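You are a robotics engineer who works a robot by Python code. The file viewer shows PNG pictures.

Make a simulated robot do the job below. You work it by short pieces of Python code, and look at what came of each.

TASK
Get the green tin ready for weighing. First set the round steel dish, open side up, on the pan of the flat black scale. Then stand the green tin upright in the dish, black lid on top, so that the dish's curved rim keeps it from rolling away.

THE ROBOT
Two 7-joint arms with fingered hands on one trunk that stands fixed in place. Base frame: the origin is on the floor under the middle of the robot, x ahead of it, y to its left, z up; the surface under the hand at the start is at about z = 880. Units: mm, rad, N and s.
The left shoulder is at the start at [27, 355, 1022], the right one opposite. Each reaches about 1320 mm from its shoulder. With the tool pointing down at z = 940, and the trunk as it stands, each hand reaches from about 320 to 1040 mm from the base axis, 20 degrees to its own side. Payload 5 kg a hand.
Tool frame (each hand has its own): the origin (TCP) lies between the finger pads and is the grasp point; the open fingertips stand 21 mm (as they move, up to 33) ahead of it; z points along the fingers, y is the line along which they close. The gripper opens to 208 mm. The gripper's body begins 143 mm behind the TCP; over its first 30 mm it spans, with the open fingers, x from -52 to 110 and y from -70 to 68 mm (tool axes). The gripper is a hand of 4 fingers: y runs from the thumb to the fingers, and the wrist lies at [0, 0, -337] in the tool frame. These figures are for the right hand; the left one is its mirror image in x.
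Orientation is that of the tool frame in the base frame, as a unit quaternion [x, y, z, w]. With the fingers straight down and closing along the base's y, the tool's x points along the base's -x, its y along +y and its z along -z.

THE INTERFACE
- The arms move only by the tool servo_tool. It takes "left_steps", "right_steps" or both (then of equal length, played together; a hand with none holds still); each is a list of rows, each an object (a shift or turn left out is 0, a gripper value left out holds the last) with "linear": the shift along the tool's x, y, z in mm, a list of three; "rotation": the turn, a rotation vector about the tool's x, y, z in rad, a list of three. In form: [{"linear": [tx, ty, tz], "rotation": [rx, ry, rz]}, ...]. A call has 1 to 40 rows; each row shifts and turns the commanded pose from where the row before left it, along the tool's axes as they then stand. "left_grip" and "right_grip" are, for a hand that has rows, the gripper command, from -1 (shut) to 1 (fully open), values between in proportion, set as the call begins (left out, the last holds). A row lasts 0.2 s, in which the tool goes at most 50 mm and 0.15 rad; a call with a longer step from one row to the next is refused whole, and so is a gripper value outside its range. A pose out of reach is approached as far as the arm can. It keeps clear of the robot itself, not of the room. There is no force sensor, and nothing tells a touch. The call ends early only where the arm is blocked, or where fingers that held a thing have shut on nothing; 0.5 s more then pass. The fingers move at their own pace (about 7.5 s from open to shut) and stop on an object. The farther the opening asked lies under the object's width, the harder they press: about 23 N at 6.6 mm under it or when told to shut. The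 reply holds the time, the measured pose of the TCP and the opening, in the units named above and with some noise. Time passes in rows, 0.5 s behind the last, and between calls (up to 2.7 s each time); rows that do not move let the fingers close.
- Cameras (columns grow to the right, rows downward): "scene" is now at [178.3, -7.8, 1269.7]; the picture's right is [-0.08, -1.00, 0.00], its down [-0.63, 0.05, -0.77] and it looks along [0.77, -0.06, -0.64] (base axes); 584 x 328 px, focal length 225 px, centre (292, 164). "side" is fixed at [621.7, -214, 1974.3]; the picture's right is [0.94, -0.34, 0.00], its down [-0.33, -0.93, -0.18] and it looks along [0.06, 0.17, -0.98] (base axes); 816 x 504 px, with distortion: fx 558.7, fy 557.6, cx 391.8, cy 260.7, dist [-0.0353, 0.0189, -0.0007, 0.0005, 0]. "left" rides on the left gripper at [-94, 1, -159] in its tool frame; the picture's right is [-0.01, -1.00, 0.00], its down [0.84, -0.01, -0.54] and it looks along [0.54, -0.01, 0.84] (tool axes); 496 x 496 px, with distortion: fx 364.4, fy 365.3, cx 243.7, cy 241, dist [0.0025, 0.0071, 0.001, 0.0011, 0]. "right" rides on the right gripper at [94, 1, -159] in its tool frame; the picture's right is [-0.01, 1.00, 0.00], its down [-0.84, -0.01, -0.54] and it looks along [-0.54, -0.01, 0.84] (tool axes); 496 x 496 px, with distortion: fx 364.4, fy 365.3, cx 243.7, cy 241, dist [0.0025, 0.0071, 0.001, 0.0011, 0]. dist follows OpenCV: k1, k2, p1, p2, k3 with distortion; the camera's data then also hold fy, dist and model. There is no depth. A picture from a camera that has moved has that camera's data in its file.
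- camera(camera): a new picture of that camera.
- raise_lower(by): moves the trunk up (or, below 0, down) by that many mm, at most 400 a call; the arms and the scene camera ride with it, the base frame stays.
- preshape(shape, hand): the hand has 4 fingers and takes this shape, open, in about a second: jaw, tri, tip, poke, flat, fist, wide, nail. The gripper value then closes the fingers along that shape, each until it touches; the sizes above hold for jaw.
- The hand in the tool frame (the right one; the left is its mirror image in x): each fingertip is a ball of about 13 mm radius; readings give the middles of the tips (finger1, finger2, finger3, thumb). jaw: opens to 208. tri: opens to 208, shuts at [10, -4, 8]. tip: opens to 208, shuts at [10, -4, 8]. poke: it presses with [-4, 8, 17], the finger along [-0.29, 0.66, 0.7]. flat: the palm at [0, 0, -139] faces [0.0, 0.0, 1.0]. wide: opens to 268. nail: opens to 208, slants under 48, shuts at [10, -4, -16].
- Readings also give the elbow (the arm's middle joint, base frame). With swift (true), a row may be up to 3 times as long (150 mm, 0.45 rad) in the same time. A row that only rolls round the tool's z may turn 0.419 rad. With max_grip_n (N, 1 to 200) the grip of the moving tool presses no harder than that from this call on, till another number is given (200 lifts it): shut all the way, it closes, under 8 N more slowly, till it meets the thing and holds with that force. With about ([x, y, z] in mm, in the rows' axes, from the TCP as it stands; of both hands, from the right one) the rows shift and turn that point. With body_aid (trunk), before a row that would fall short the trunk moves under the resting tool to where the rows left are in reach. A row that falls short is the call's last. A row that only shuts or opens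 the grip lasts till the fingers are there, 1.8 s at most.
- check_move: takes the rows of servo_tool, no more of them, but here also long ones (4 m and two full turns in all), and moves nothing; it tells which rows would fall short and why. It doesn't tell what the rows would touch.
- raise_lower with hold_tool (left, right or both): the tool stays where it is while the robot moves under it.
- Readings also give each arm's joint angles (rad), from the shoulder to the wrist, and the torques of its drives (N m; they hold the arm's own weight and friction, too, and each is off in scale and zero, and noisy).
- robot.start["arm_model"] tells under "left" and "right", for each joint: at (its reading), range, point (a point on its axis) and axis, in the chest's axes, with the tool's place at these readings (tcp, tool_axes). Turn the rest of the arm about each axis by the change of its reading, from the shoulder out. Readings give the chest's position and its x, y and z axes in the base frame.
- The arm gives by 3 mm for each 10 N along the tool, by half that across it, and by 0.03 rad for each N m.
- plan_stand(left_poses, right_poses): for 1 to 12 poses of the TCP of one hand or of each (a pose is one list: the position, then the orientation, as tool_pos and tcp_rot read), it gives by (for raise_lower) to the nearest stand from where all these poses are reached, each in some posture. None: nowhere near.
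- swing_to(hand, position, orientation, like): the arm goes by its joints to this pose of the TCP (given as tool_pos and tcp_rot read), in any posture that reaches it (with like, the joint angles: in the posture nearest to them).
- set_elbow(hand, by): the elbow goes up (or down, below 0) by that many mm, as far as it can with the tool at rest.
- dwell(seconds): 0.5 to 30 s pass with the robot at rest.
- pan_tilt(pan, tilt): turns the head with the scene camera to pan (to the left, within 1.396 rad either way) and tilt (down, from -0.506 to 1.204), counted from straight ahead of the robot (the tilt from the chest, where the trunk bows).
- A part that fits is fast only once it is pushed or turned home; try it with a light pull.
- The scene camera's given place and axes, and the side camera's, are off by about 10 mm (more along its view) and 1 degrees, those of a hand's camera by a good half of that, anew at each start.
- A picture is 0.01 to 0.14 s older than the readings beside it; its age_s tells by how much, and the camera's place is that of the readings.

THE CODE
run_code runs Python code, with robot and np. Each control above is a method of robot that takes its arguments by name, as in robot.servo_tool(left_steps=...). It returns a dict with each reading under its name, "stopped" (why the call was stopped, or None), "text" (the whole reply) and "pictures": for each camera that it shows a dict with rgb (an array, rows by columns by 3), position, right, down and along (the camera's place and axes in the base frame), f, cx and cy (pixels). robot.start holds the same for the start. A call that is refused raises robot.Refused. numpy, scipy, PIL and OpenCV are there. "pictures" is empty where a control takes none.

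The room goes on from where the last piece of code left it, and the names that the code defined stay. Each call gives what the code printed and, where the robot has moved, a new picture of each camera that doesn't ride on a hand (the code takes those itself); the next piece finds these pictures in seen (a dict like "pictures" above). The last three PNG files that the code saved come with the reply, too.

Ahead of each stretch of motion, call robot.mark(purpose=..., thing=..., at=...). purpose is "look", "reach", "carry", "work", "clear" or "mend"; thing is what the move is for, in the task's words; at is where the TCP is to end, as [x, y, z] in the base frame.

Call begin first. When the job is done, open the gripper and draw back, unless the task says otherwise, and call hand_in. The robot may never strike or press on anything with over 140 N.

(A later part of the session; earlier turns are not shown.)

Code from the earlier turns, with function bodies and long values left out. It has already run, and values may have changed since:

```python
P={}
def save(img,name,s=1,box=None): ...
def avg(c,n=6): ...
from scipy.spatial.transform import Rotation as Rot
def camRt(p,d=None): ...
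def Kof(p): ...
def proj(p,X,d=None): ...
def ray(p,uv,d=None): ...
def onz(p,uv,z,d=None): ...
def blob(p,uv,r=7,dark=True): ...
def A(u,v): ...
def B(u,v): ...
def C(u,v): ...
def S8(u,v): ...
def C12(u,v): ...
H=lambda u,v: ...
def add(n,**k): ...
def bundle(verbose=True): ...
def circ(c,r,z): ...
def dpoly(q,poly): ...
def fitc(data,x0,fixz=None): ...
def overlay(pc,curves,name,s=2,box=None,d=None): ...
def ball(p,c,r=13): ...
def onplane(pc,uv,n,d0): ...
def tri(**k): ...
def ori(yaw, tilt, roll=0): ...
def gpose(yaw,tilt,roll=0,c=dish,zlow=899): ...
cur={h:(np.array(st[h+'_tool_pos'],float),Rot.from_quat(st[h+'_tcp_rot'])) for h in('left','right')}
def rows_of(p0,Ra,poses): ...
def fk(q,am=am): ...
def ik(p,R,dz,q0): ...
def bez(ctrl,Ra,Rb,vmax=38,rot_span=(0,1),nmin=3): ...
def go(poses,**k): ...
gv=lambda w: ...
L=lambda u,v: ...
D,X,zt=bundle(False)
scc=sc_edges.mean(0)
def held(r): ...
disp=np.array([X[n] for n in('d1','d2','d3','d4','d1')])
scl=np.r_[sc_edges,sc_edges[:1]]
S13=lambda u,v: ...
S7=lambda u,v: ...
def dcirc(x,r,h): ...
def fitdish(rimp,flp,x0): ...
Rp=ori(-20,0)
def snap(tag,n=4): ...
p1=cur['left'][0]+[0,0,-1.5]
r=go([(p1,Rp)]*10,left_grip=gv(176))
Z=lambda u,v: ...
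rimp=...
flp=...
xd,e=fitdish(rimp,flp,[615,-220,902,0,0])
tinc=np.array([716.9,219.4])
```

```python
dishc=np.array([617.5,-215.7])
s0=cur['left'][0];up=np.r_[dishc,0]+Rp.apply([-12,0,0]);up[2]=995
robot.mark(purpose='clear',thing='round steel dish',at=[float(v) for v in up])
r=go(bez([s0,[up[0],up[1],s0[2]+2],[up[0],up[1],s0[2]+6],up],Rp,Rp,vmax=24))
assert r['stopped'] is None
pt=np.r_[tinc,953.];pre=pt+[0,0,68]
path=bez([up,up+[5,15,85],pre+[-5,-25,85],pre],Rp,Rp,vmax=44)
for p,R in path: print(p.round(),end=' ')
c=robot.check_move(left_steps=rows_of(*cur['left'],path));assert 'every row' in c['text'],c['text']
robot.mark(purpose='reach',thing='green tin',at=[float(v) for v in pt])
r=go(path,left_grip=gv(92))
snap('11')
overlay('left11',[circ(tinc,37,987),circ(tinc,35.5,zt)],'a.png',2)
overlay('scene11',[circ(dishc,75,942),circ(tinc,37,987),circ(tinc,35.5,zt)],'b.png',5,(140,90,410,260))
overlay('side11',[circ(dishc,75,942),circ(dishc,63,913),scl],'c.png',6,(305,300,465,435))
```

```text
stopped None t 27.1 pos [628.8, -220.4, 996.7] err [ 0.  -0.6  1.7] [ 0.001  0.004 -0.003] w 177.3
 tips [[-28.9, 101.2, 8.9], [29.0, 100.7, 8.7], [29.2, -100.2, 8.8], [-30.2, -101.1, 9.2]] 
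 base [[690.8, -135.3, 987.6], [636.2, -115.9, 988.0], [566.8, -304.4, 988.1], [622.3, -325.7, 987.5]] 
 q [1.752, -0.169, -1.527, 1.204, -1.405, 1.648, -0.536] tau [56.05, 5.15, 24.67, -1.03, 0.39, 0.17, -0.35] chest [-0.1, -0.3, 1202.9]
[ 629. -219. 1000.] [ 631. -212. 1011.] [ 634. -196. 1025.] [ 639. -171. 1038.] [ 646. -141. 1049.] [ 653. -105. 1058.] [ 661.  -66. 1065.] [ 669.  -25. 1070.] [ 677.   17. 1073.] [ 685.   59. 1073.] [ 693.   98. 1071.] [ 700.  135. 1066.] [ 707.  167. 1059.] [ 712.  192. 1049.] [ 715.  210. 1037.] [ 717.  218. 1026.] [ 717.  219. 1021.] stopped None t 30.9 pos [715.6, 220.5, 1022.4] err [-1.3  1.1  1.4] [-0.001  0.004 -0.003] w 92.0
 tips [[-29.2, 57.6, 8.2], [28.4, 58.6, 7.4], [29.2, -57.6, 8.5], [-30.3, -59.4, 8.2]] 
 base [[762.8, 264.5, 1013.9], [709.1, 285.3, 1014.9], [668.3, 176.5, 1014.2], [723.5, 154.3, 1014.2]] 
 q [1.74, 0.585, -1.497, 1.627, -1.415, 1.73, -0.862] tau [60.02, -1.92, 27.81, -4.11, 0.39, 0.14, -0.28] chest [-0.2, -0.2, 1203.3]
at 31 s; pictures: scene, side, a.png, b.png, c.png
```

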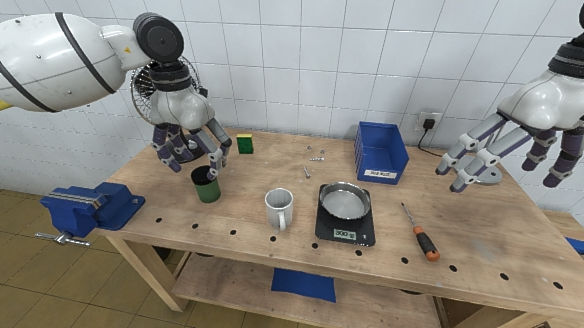

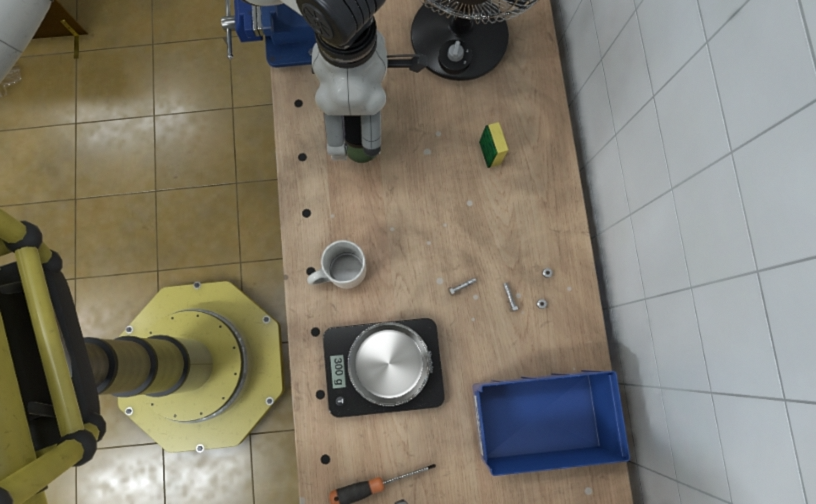

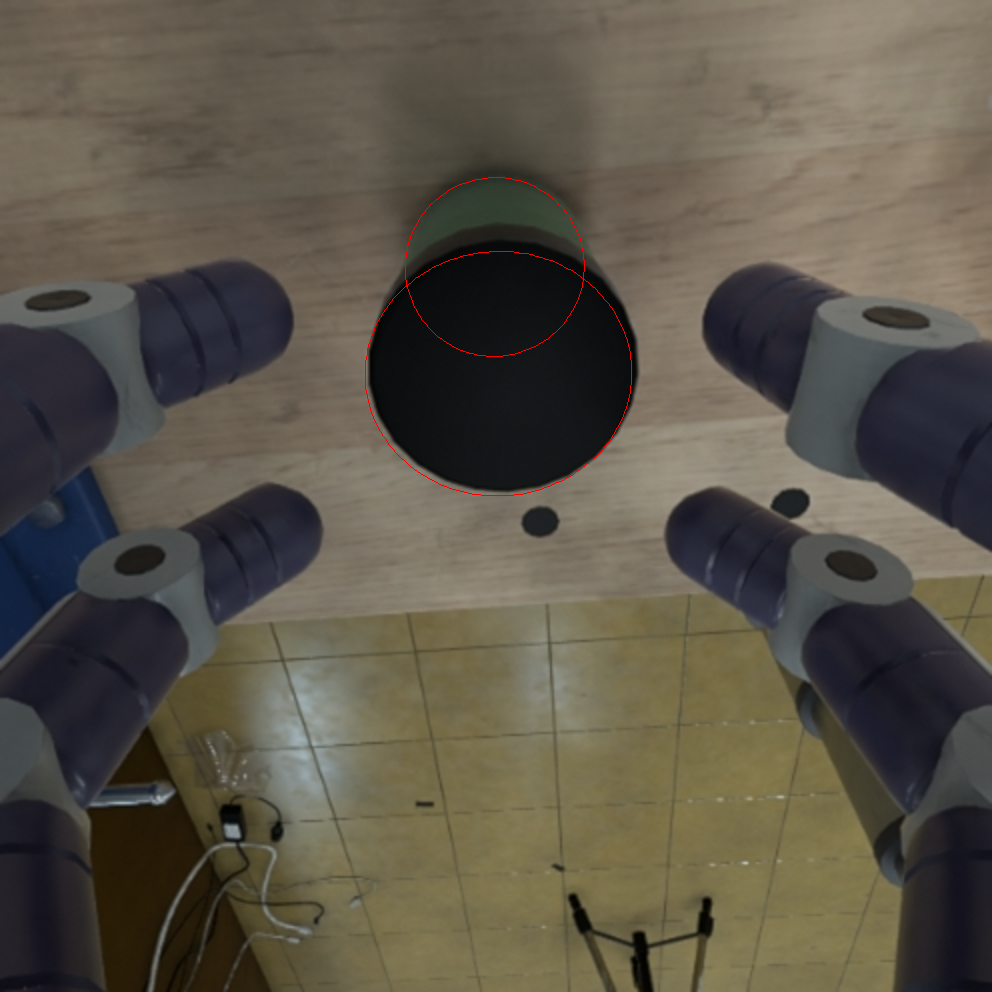

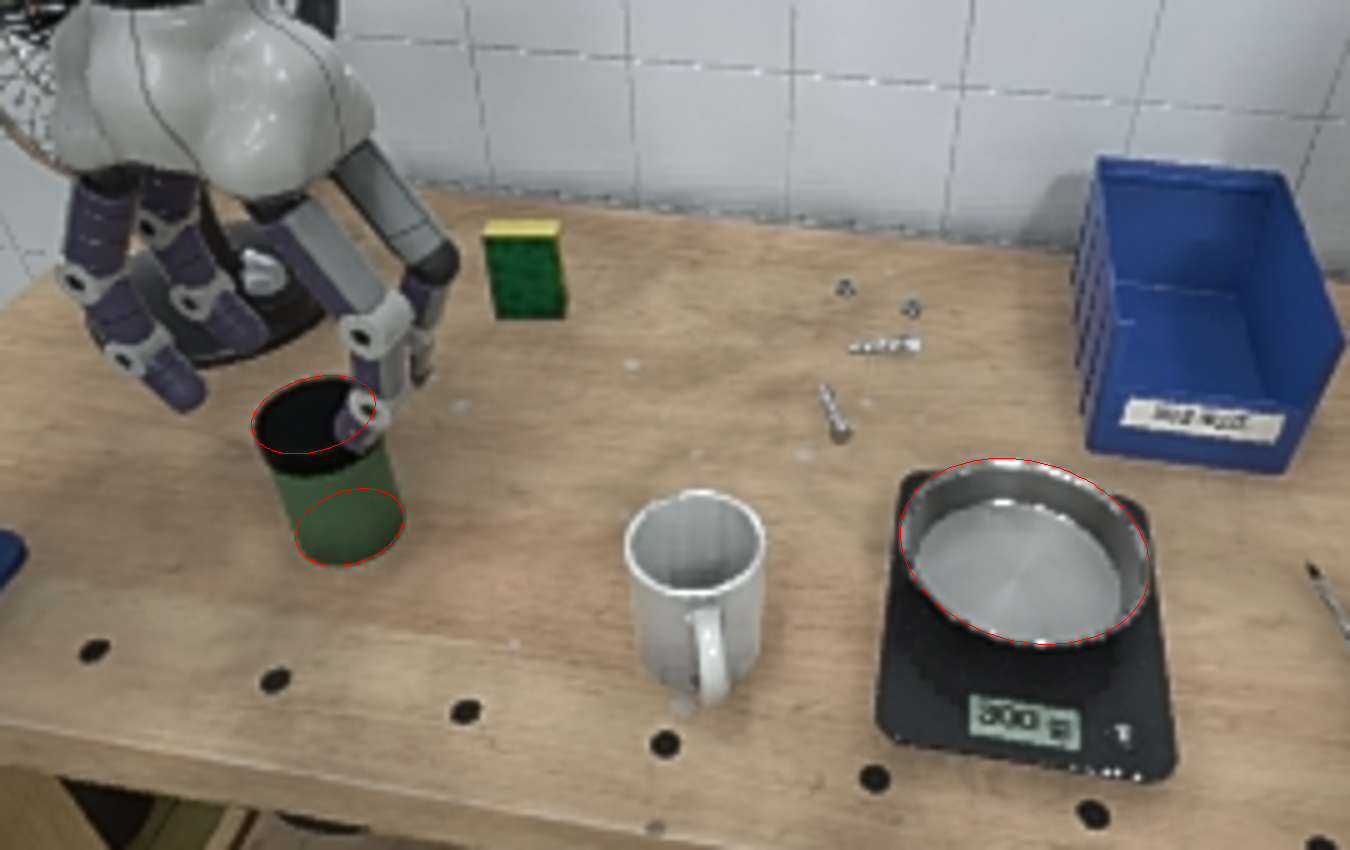

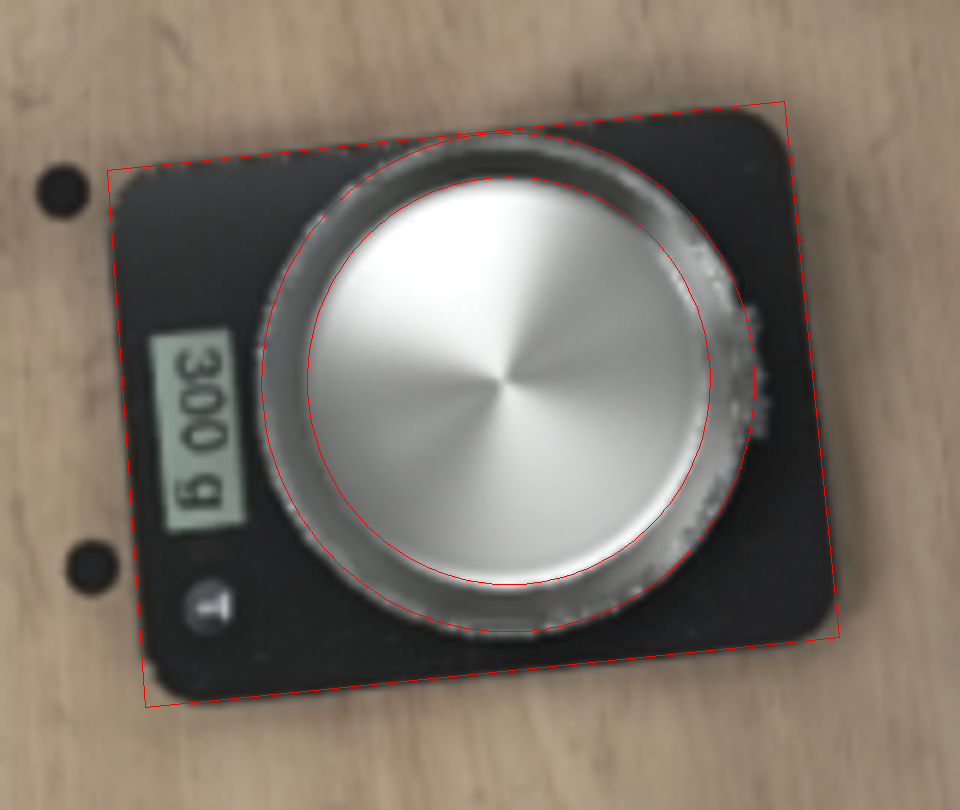

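```python
tinc=np.array([717.6,218.4]);pt=np.r_[tinc+[.6,-.5],953.]
robot.mark(purpose='reach',thing='green tin',at=[float(v) for v in pt])
r=go(bez([cur['left'][0],pt],Rp,Rp,vmax=22))
assert r['stopped'] is None
r=go([cur['left']]*2,left_grip=gv(30),max_grip_n=15)
snap('12')
overlay('left12',[circ(tinc,37,987),circ(tinc,35.5,zt)],'a.png',2)
overlay('scene12',[circ(tinc,37,987),circ(tinc,35.5,zt)],'b.png',9,(150,110,260,215))
```

```text
stopped None t 32.3 pos [717.8, 219.2, 952.5] err [-0.4  1.3 -0.5] [-0.001  0.004  0.001] w 92.0
 tips [[-29.2, 57.6, 8.2], [28.4, 58.6, 7.4], [29.2, -57.6, 8.5], [-30.3, -59.4, 8.2]] 
 base [[764.8, 263.4, 944.0], [711.0, 284.0, 945.0], [670.7, 175.0, 944.3], [726.0, 153.0, 944.3]] 
 q [1.665, 0.595, -1.527, 1.656, -1.482, 1.663, -0.853] tau [58.38, -1.26, 28.46, -1.5, 0.62, -0.12, -0.33] chest [-0.1, -0.3, 1203.3]
stopped None t 34.7 pos [718.1, 218.9, 954.4] err [-0.1  1.   1.4] [ 0.002  0.002 -0.001] w 47.4
 tips [[-28.4, 33.7, 7.3], [28.8, 35.0, 7.8], [28.8, -36.2, 8.2], [-29.5, -34.1, 6.6]] 
 base [[756.3, 240.8, 947.1], [703.0, 261.7, 946.7], [678.6, 194.8, 946.2], [734.1, 176.8, 947.7]] 
 q [1.665, 0.597, -1.527, 1.656, -1.482, 1.663, -0.855] tau [59.3, -1.46, 29.67, -1.93, 0.46, 0.0, -0.01] chest [-0.1, -0.3, 1203.3]
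at 35 s; pictures: scene, side, a.png, b.png
```

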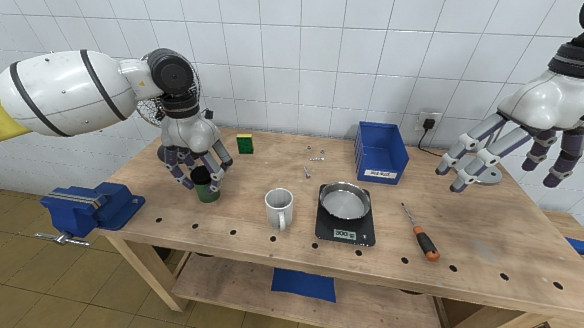

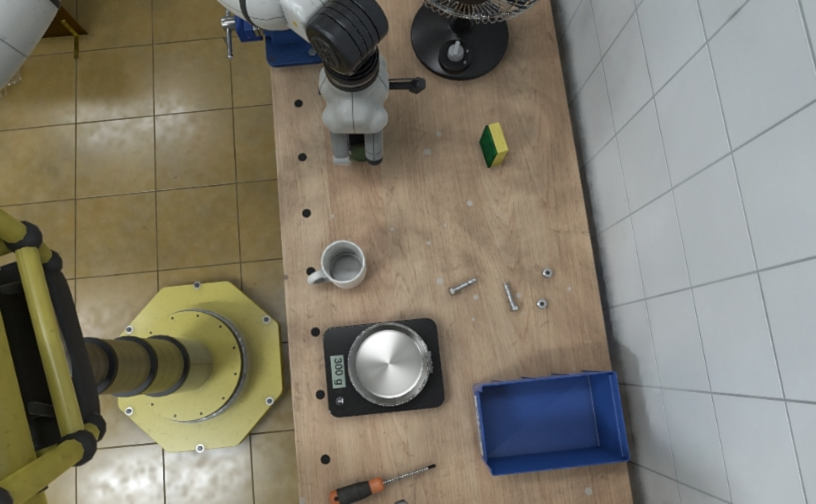

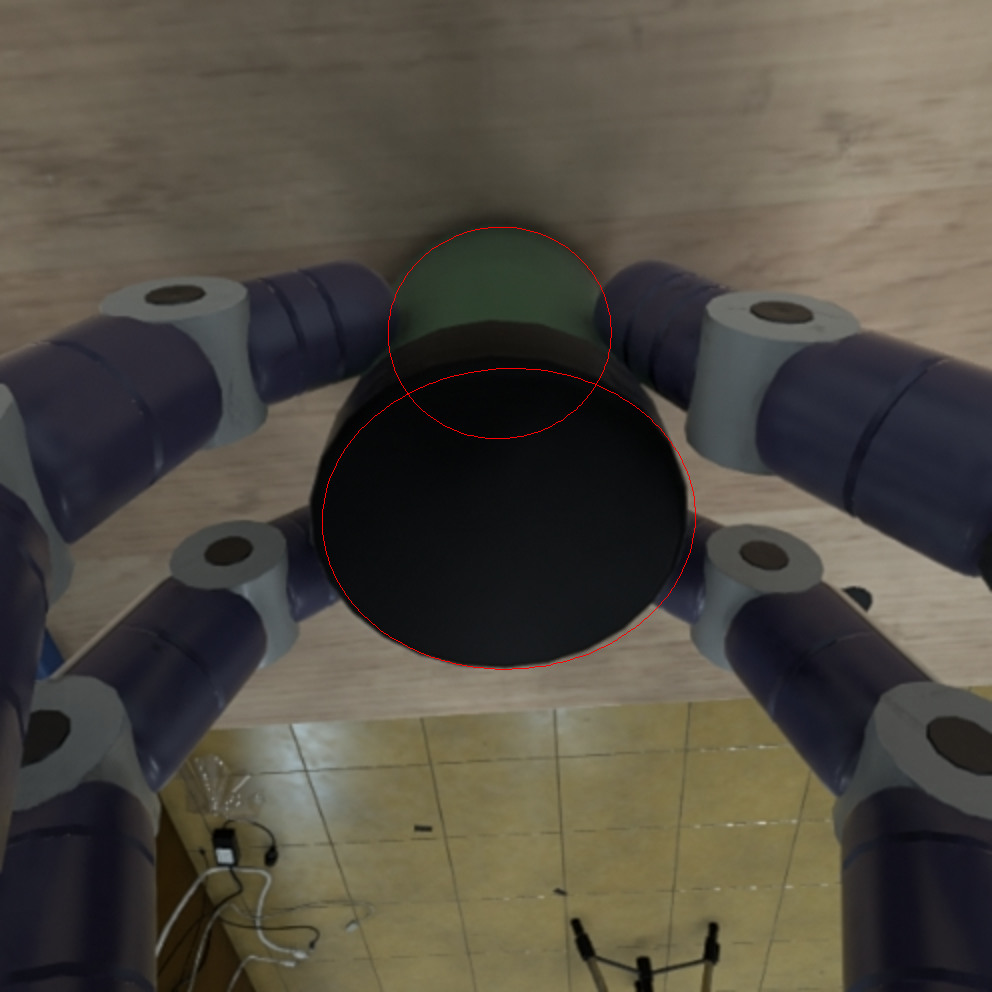

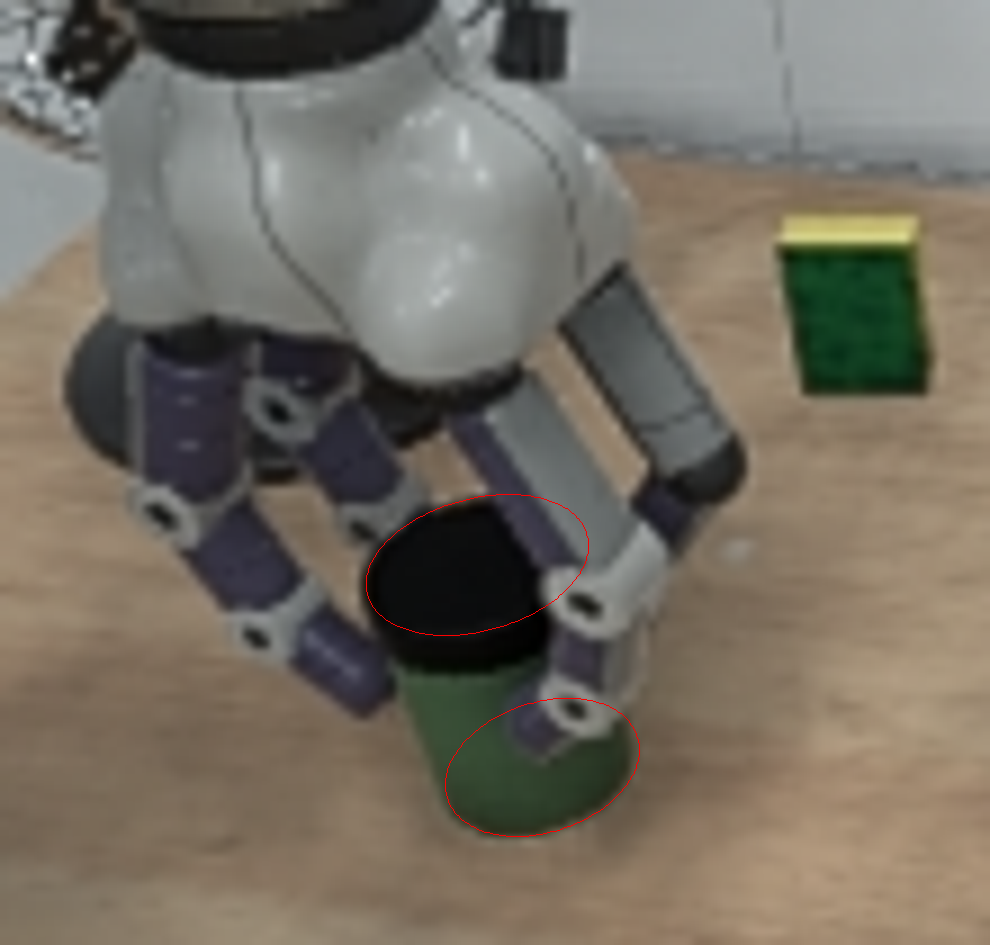

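```python
print('mug',tri(side11=np.array([343.,261.]),scene11=np.array([140+695/5,90+543/5])))
pe=np.r_[dishc+[-.5,0],981.5];s0=cur['left'][0]
path=bez([s0,s0+[0,0,140],[740,0,1075],pe+[0,0,150],pe+[0,0,5]],Rp,Rp,vmax=36)
for p,R in path: print(p.round(),end=' ')
c=robot.check_move(left_steps=rows_of(*cur['left'],path));assert 'every row' in c['text'],c['text']
robot.mark(purpose='carry',thing='green tin',at=[float(v) for v in pe])
r=go(path)
if r['stopped']: cur['left']=(np.array(r['left_tool_pos'],float),Rot.from_quat(r['left_tcp_rot']))
snap('13')
zb=r['left_tool_pos'][2]-70.3
cv=[circ(dishc,75,942),circ(dishc,37,zb+103.3),circ(dishc,35.5,zb)]
overlay('left13',cv,'a.png',2)
overlay('scene13',cv,'b.png',8,(280,140,410,260))
```

```text
mug (array([601.4, -14.4, 976.5]), [array([0. , 0.3]), array([-0.2, -0.1])])
[718. 218. 956.] [718. 217. 964.] [718. 215. 977.] [719. 210. 993.] [ 719.  198. 1011.] [ 719.  180. 1028.] [ 718.  157. 1043.] [ 716.  130. 1055.] [ 713.   99. 1064.] [ 708.   67. 1071.] [ 702.   34. 1077.] [ 695.    0. 1081.] [ 686.  -34. 1082.] [ 677.  -67. 1083.] [ 667.  -98. 1081.] [ 656. -128. 1076.] [ 645. -155. 1069.] [ 635. -178. 1058.] [ 627. -196. 1043.] [ 621. -208. 1026.] [ 618. -213. 1010.] [ 617. -215.  997.] [ 617. -216.  989.] [ 617. -216.  986.] stopped None t 39.9 pos [617.8, -214.9, 988.8] err [0.8 0.8 2.3] [0.001 0.004 0.001] w 47.0
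 tips [[-28.4, 33.7, 7.3], [28.8, 35.0, 7.8], [28.8, -36.2, 8.2], [-29.8, -34.0, 7.6]] 
 base [[656.0, -192.9, 981.4], [602.6, -172.2, 981.1], [578.4, -239.1, 980.7], [634.2, -257.0, 981.1]] 
 q [1.738, -0.15, -1.527, 1.26, -1.415, 1.641, -0.501] tau [57.07, 3.44, 26.98, -2.08, 0.36, 0.26, -0.2] chest [0.3, -0.9, 1202.9]
at 40 s; pictures: scene, side, a.png, b.png
```

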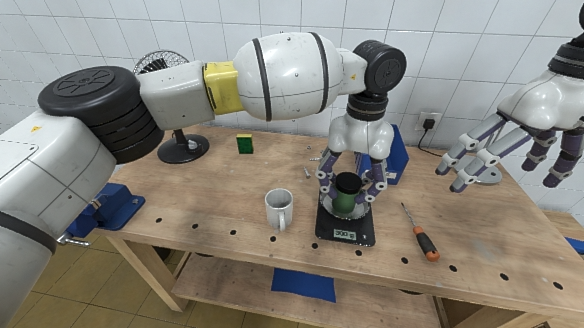

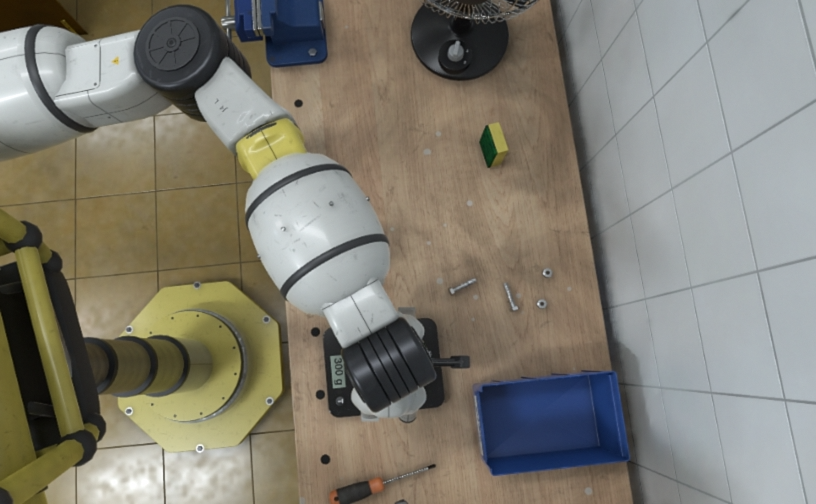

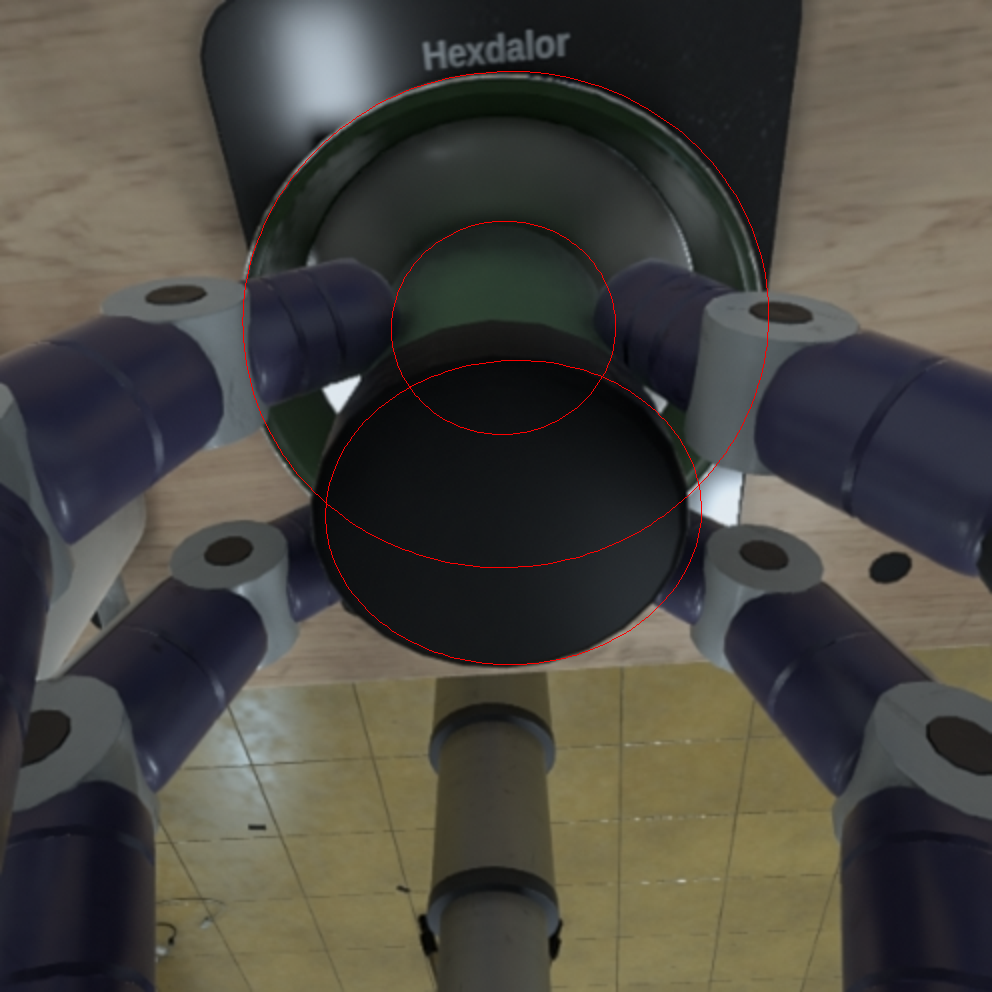

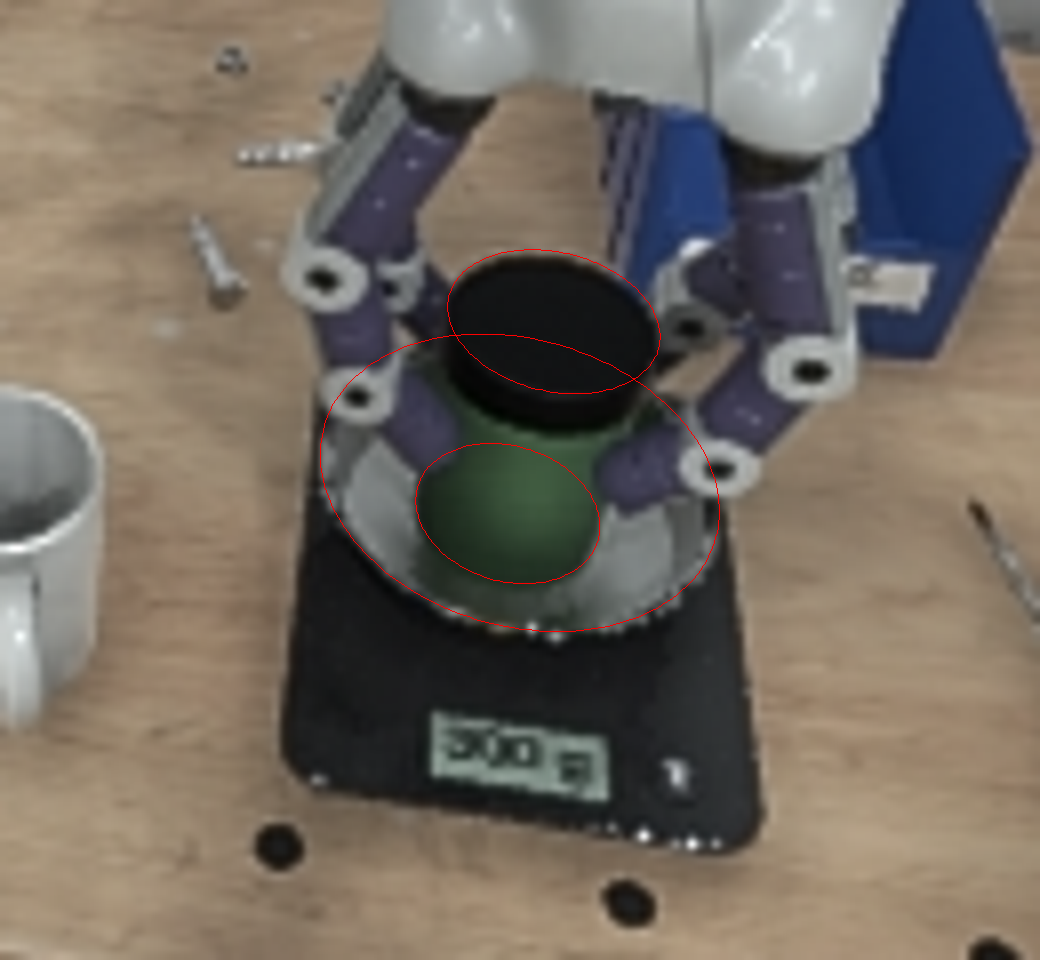

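```python
s0=cur['left'][0];pe=s0+[0,-.8,-6.5]
robot.mark(purpose='carry',thing='green tin',at=[float(v) for v in pe])
r=go(bez([s0,pe],Rp,Rp,vmax=4))
snap('14')
save(P['scene14']['rgb'],'b.png',8,(280,140,410,260))
```

```text
stopped None t 41.0 pos [618.1, -215.7, 984.3] err [1.1 0.8 4.3] [-0.001  0.004  0.001] w 47.0
 tips [[-28.5, 34.0, 7.3], [28.8, 35.0, 7.8], [28.8, -36.2, 8.2], [-29.3, -33.5, 6.8]] 
 base [[656.4, -193.5, 976.8], [602.9, -173.0, 976.5], [578.7, -239.9, 976.3], [634.2, -257.2, 977.5]] 
 q [1.735, -0.15, -1.529, 1.26, -1.417, 1.635, -0.501] tau [55.52, 5.03, 25.5, -0.64, 0.38, -0.29, -0.3] chest [-0.0, -0.8, 1202.9]
at 41 s; pictures: scene, side, b.png
```

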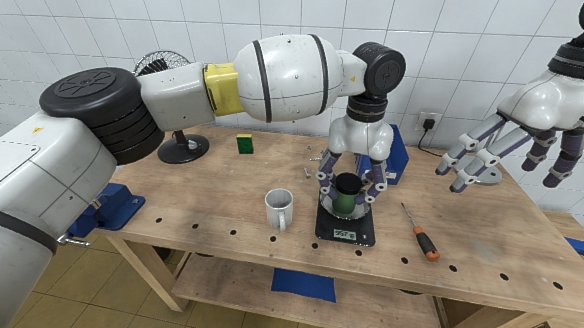

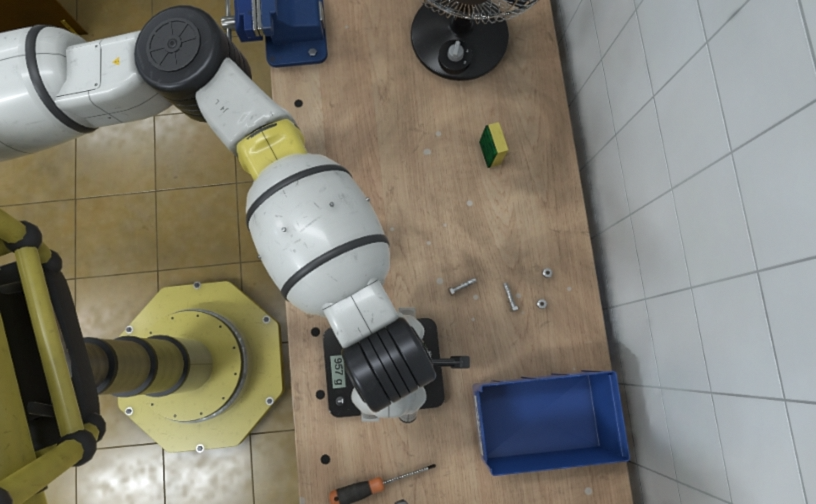

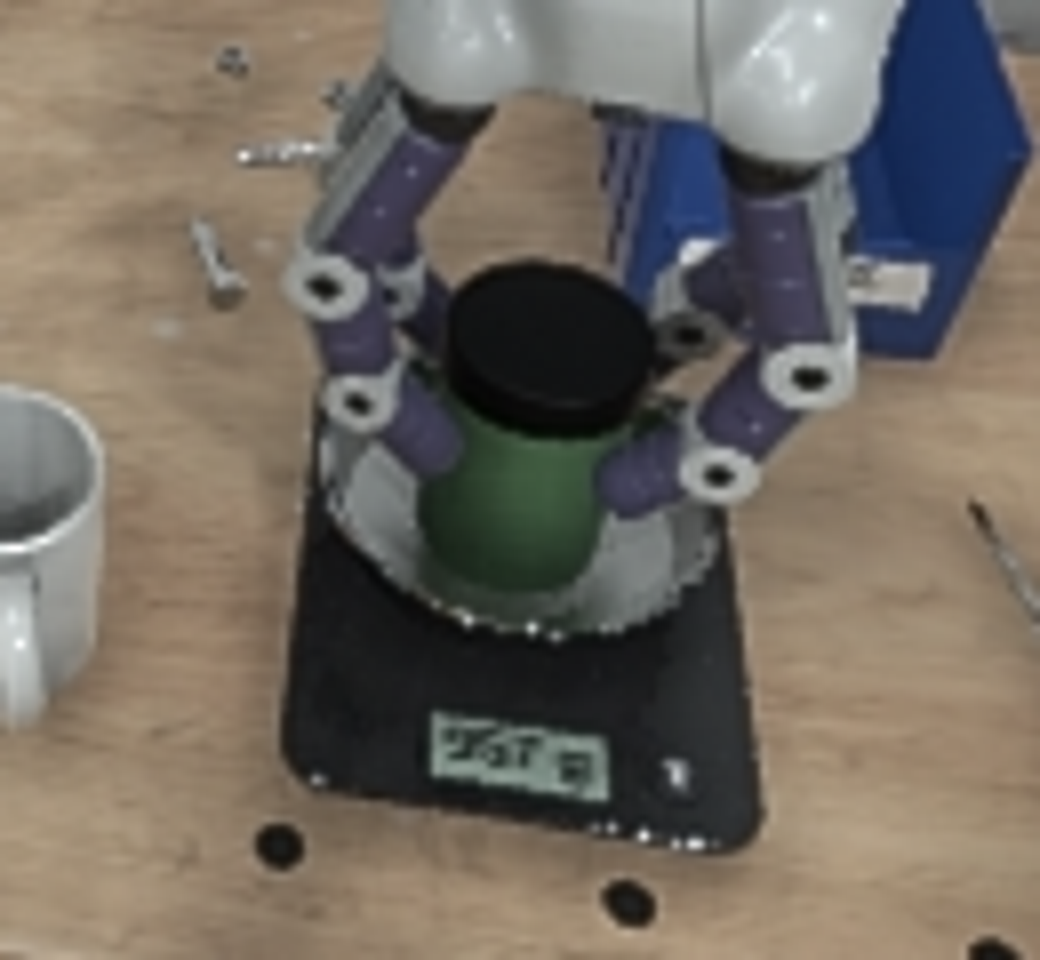

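```python
s0=cur['left'][0];end=np.array([645,-60,1150.])
robot.mark(purpose='clear',thing='green tin',at=[float(v) for v in end])
r=go([cur['left']],left_grip=gv(90))
assert r['left_grip_width']>82
path=bez([s0,s0+[0,0,125],s0+[0,0,165],end],Rp,Rp,vmax=36)
for p,R in path: print(p.round(),end=' ')
c=robot.check_move(left_steps=rows_of(*cur['left'],path));assert 'every row' in c['text'],c['text']
r=go(path,left_grip=gv(160))
snap('15')
cv=[circ(dishc,75,942),circ(dishc,37,1017)]
overlay('side15',cv,'a.png',6,(305,300,465,435))
overlay('scene15',cv+[circ(dishc,35.5,913.5)],'b.png',8,(280,140,410,260))
save(0.5*P['side15']['rgb']+0.5*P['side']['rgb'],'c.png',2,(220,0,660,504))
```

```text
stopped None t 43.0 pos [617.3, -214.8, 980.8] err [0.3 1.7 0.8] [0.001 0.006 0.001] w 90.3
 tips [[-30.1, 57.6, 8.8], [29.8, 57.5, 9.4], [29.0, -57.4, 8.3], [-29.9, -58.3, 8.9]] 
 base [[665.2, -170.9, 971.8], [608.8, -150.6, 971.5], [570.4, -258.9, 972.7], [625.5, -279.8, 971.8]] 
 q [1.731, -0.152, -1.532, 1.26, -1.421, 1.634, -0.501] tau [57.91, 5.8, 25.41, -2.1, 0.24, -0.12, 0.12] chest [0.2, -0.9, 1202.9]
[ 617. -216.  986.] [ 617. -216. 1001.] [ 617. -216. 1024.] [ 617. -215. 1053.] [ 618. -209. 1086.] [ 621. -192. 1116.] [ 627. -163. 1135.] [ 632. -132. 1143.] [ 637. -103. 1147.] [ 641.  -81. 1149.] [ 644.  -65. 1150.] [ 645.  -60. 1150.] stopped None t 45.7 pos [645.6, -59.8, 1150.5] err [0.6 0.2 0.5] [-0.002  0.002 -0.001] w 158.1
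 tips [[-29.2, 93.3, 8.3], [29.2, 93.3, 7.3], [28.9, -91.6, 8.4], [-28.8, -92.9, 8.7]] 
 base [[705.0, 17.8, 1141.9], [650.1, 37.8, 1143.0], [587.0, -136.0, 1142.4], [640.8, -157.0, 1142.0]] 
 q [1.925, 0.113, -1.464, 1.379, -1.244, 1.772, -0.602] tau [59.01, 4.0, 23.4, -5.53, 0.11, -0.14, -0.16] chest [-0.9, -0.3, 1202.8]
at 46 s; pictures: scene, side, a.png, b.png, c.png
```

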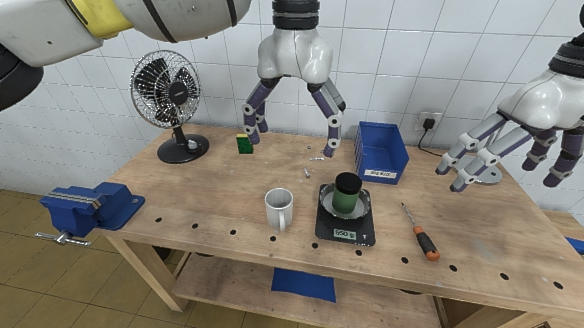

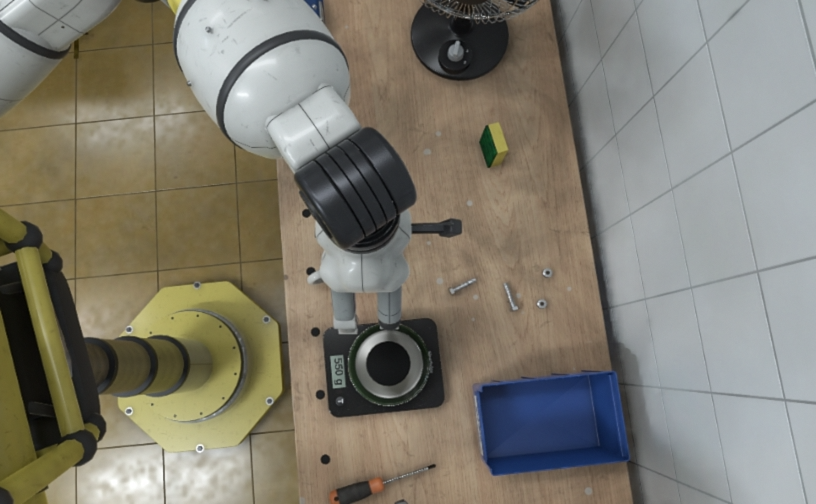

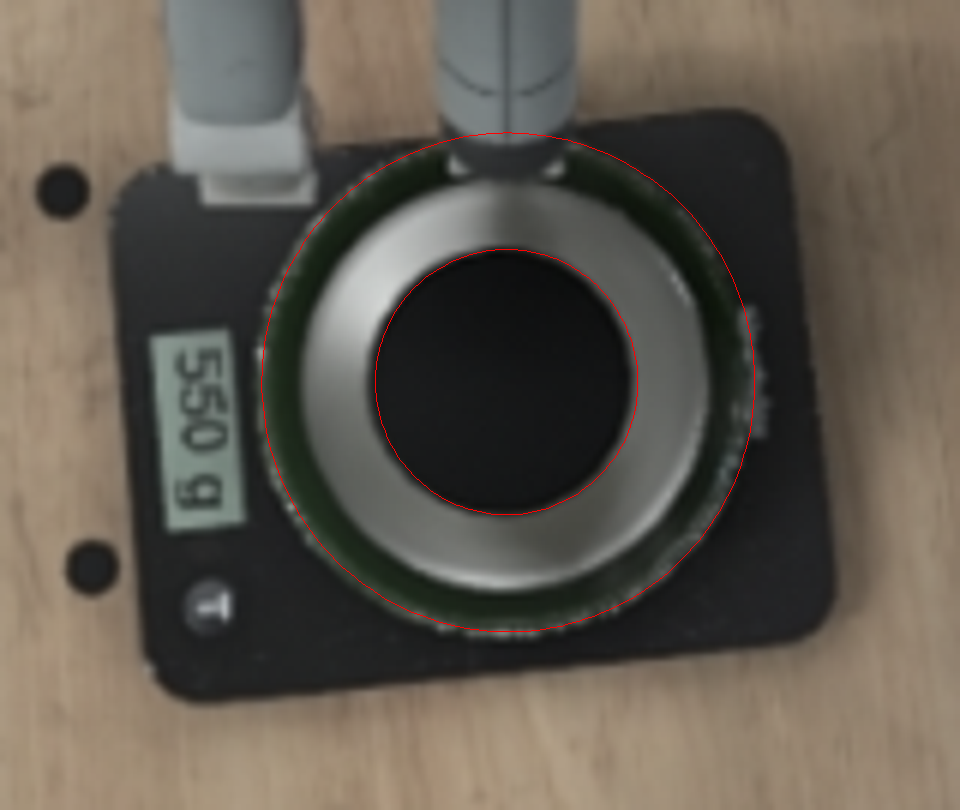

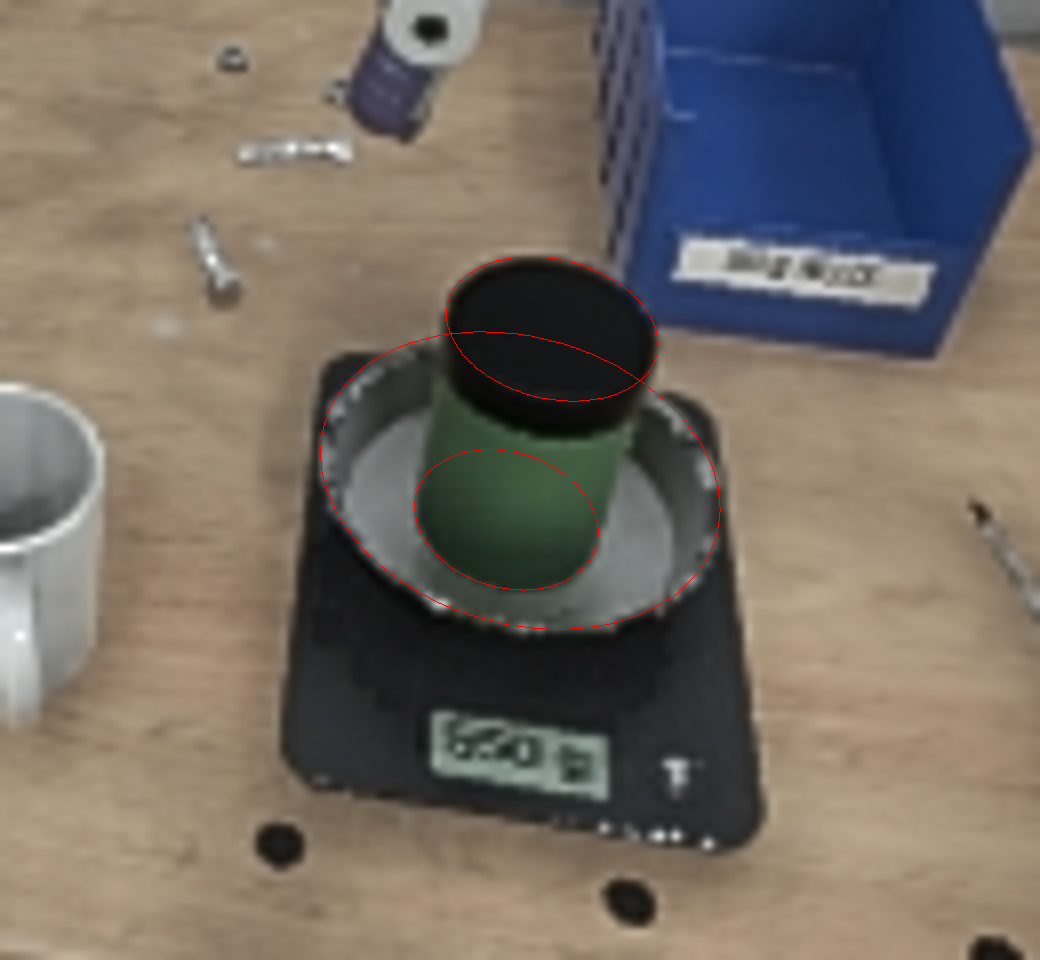

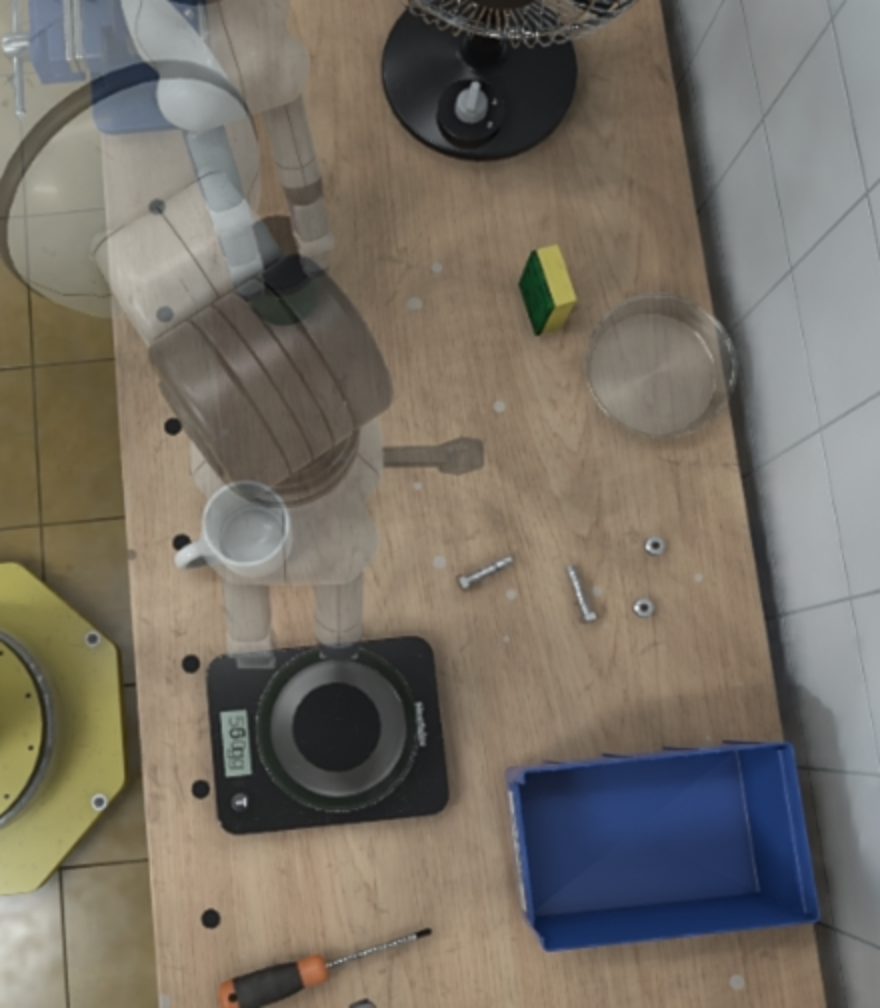

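Request:
hand_in()

```text
Handed in.
```

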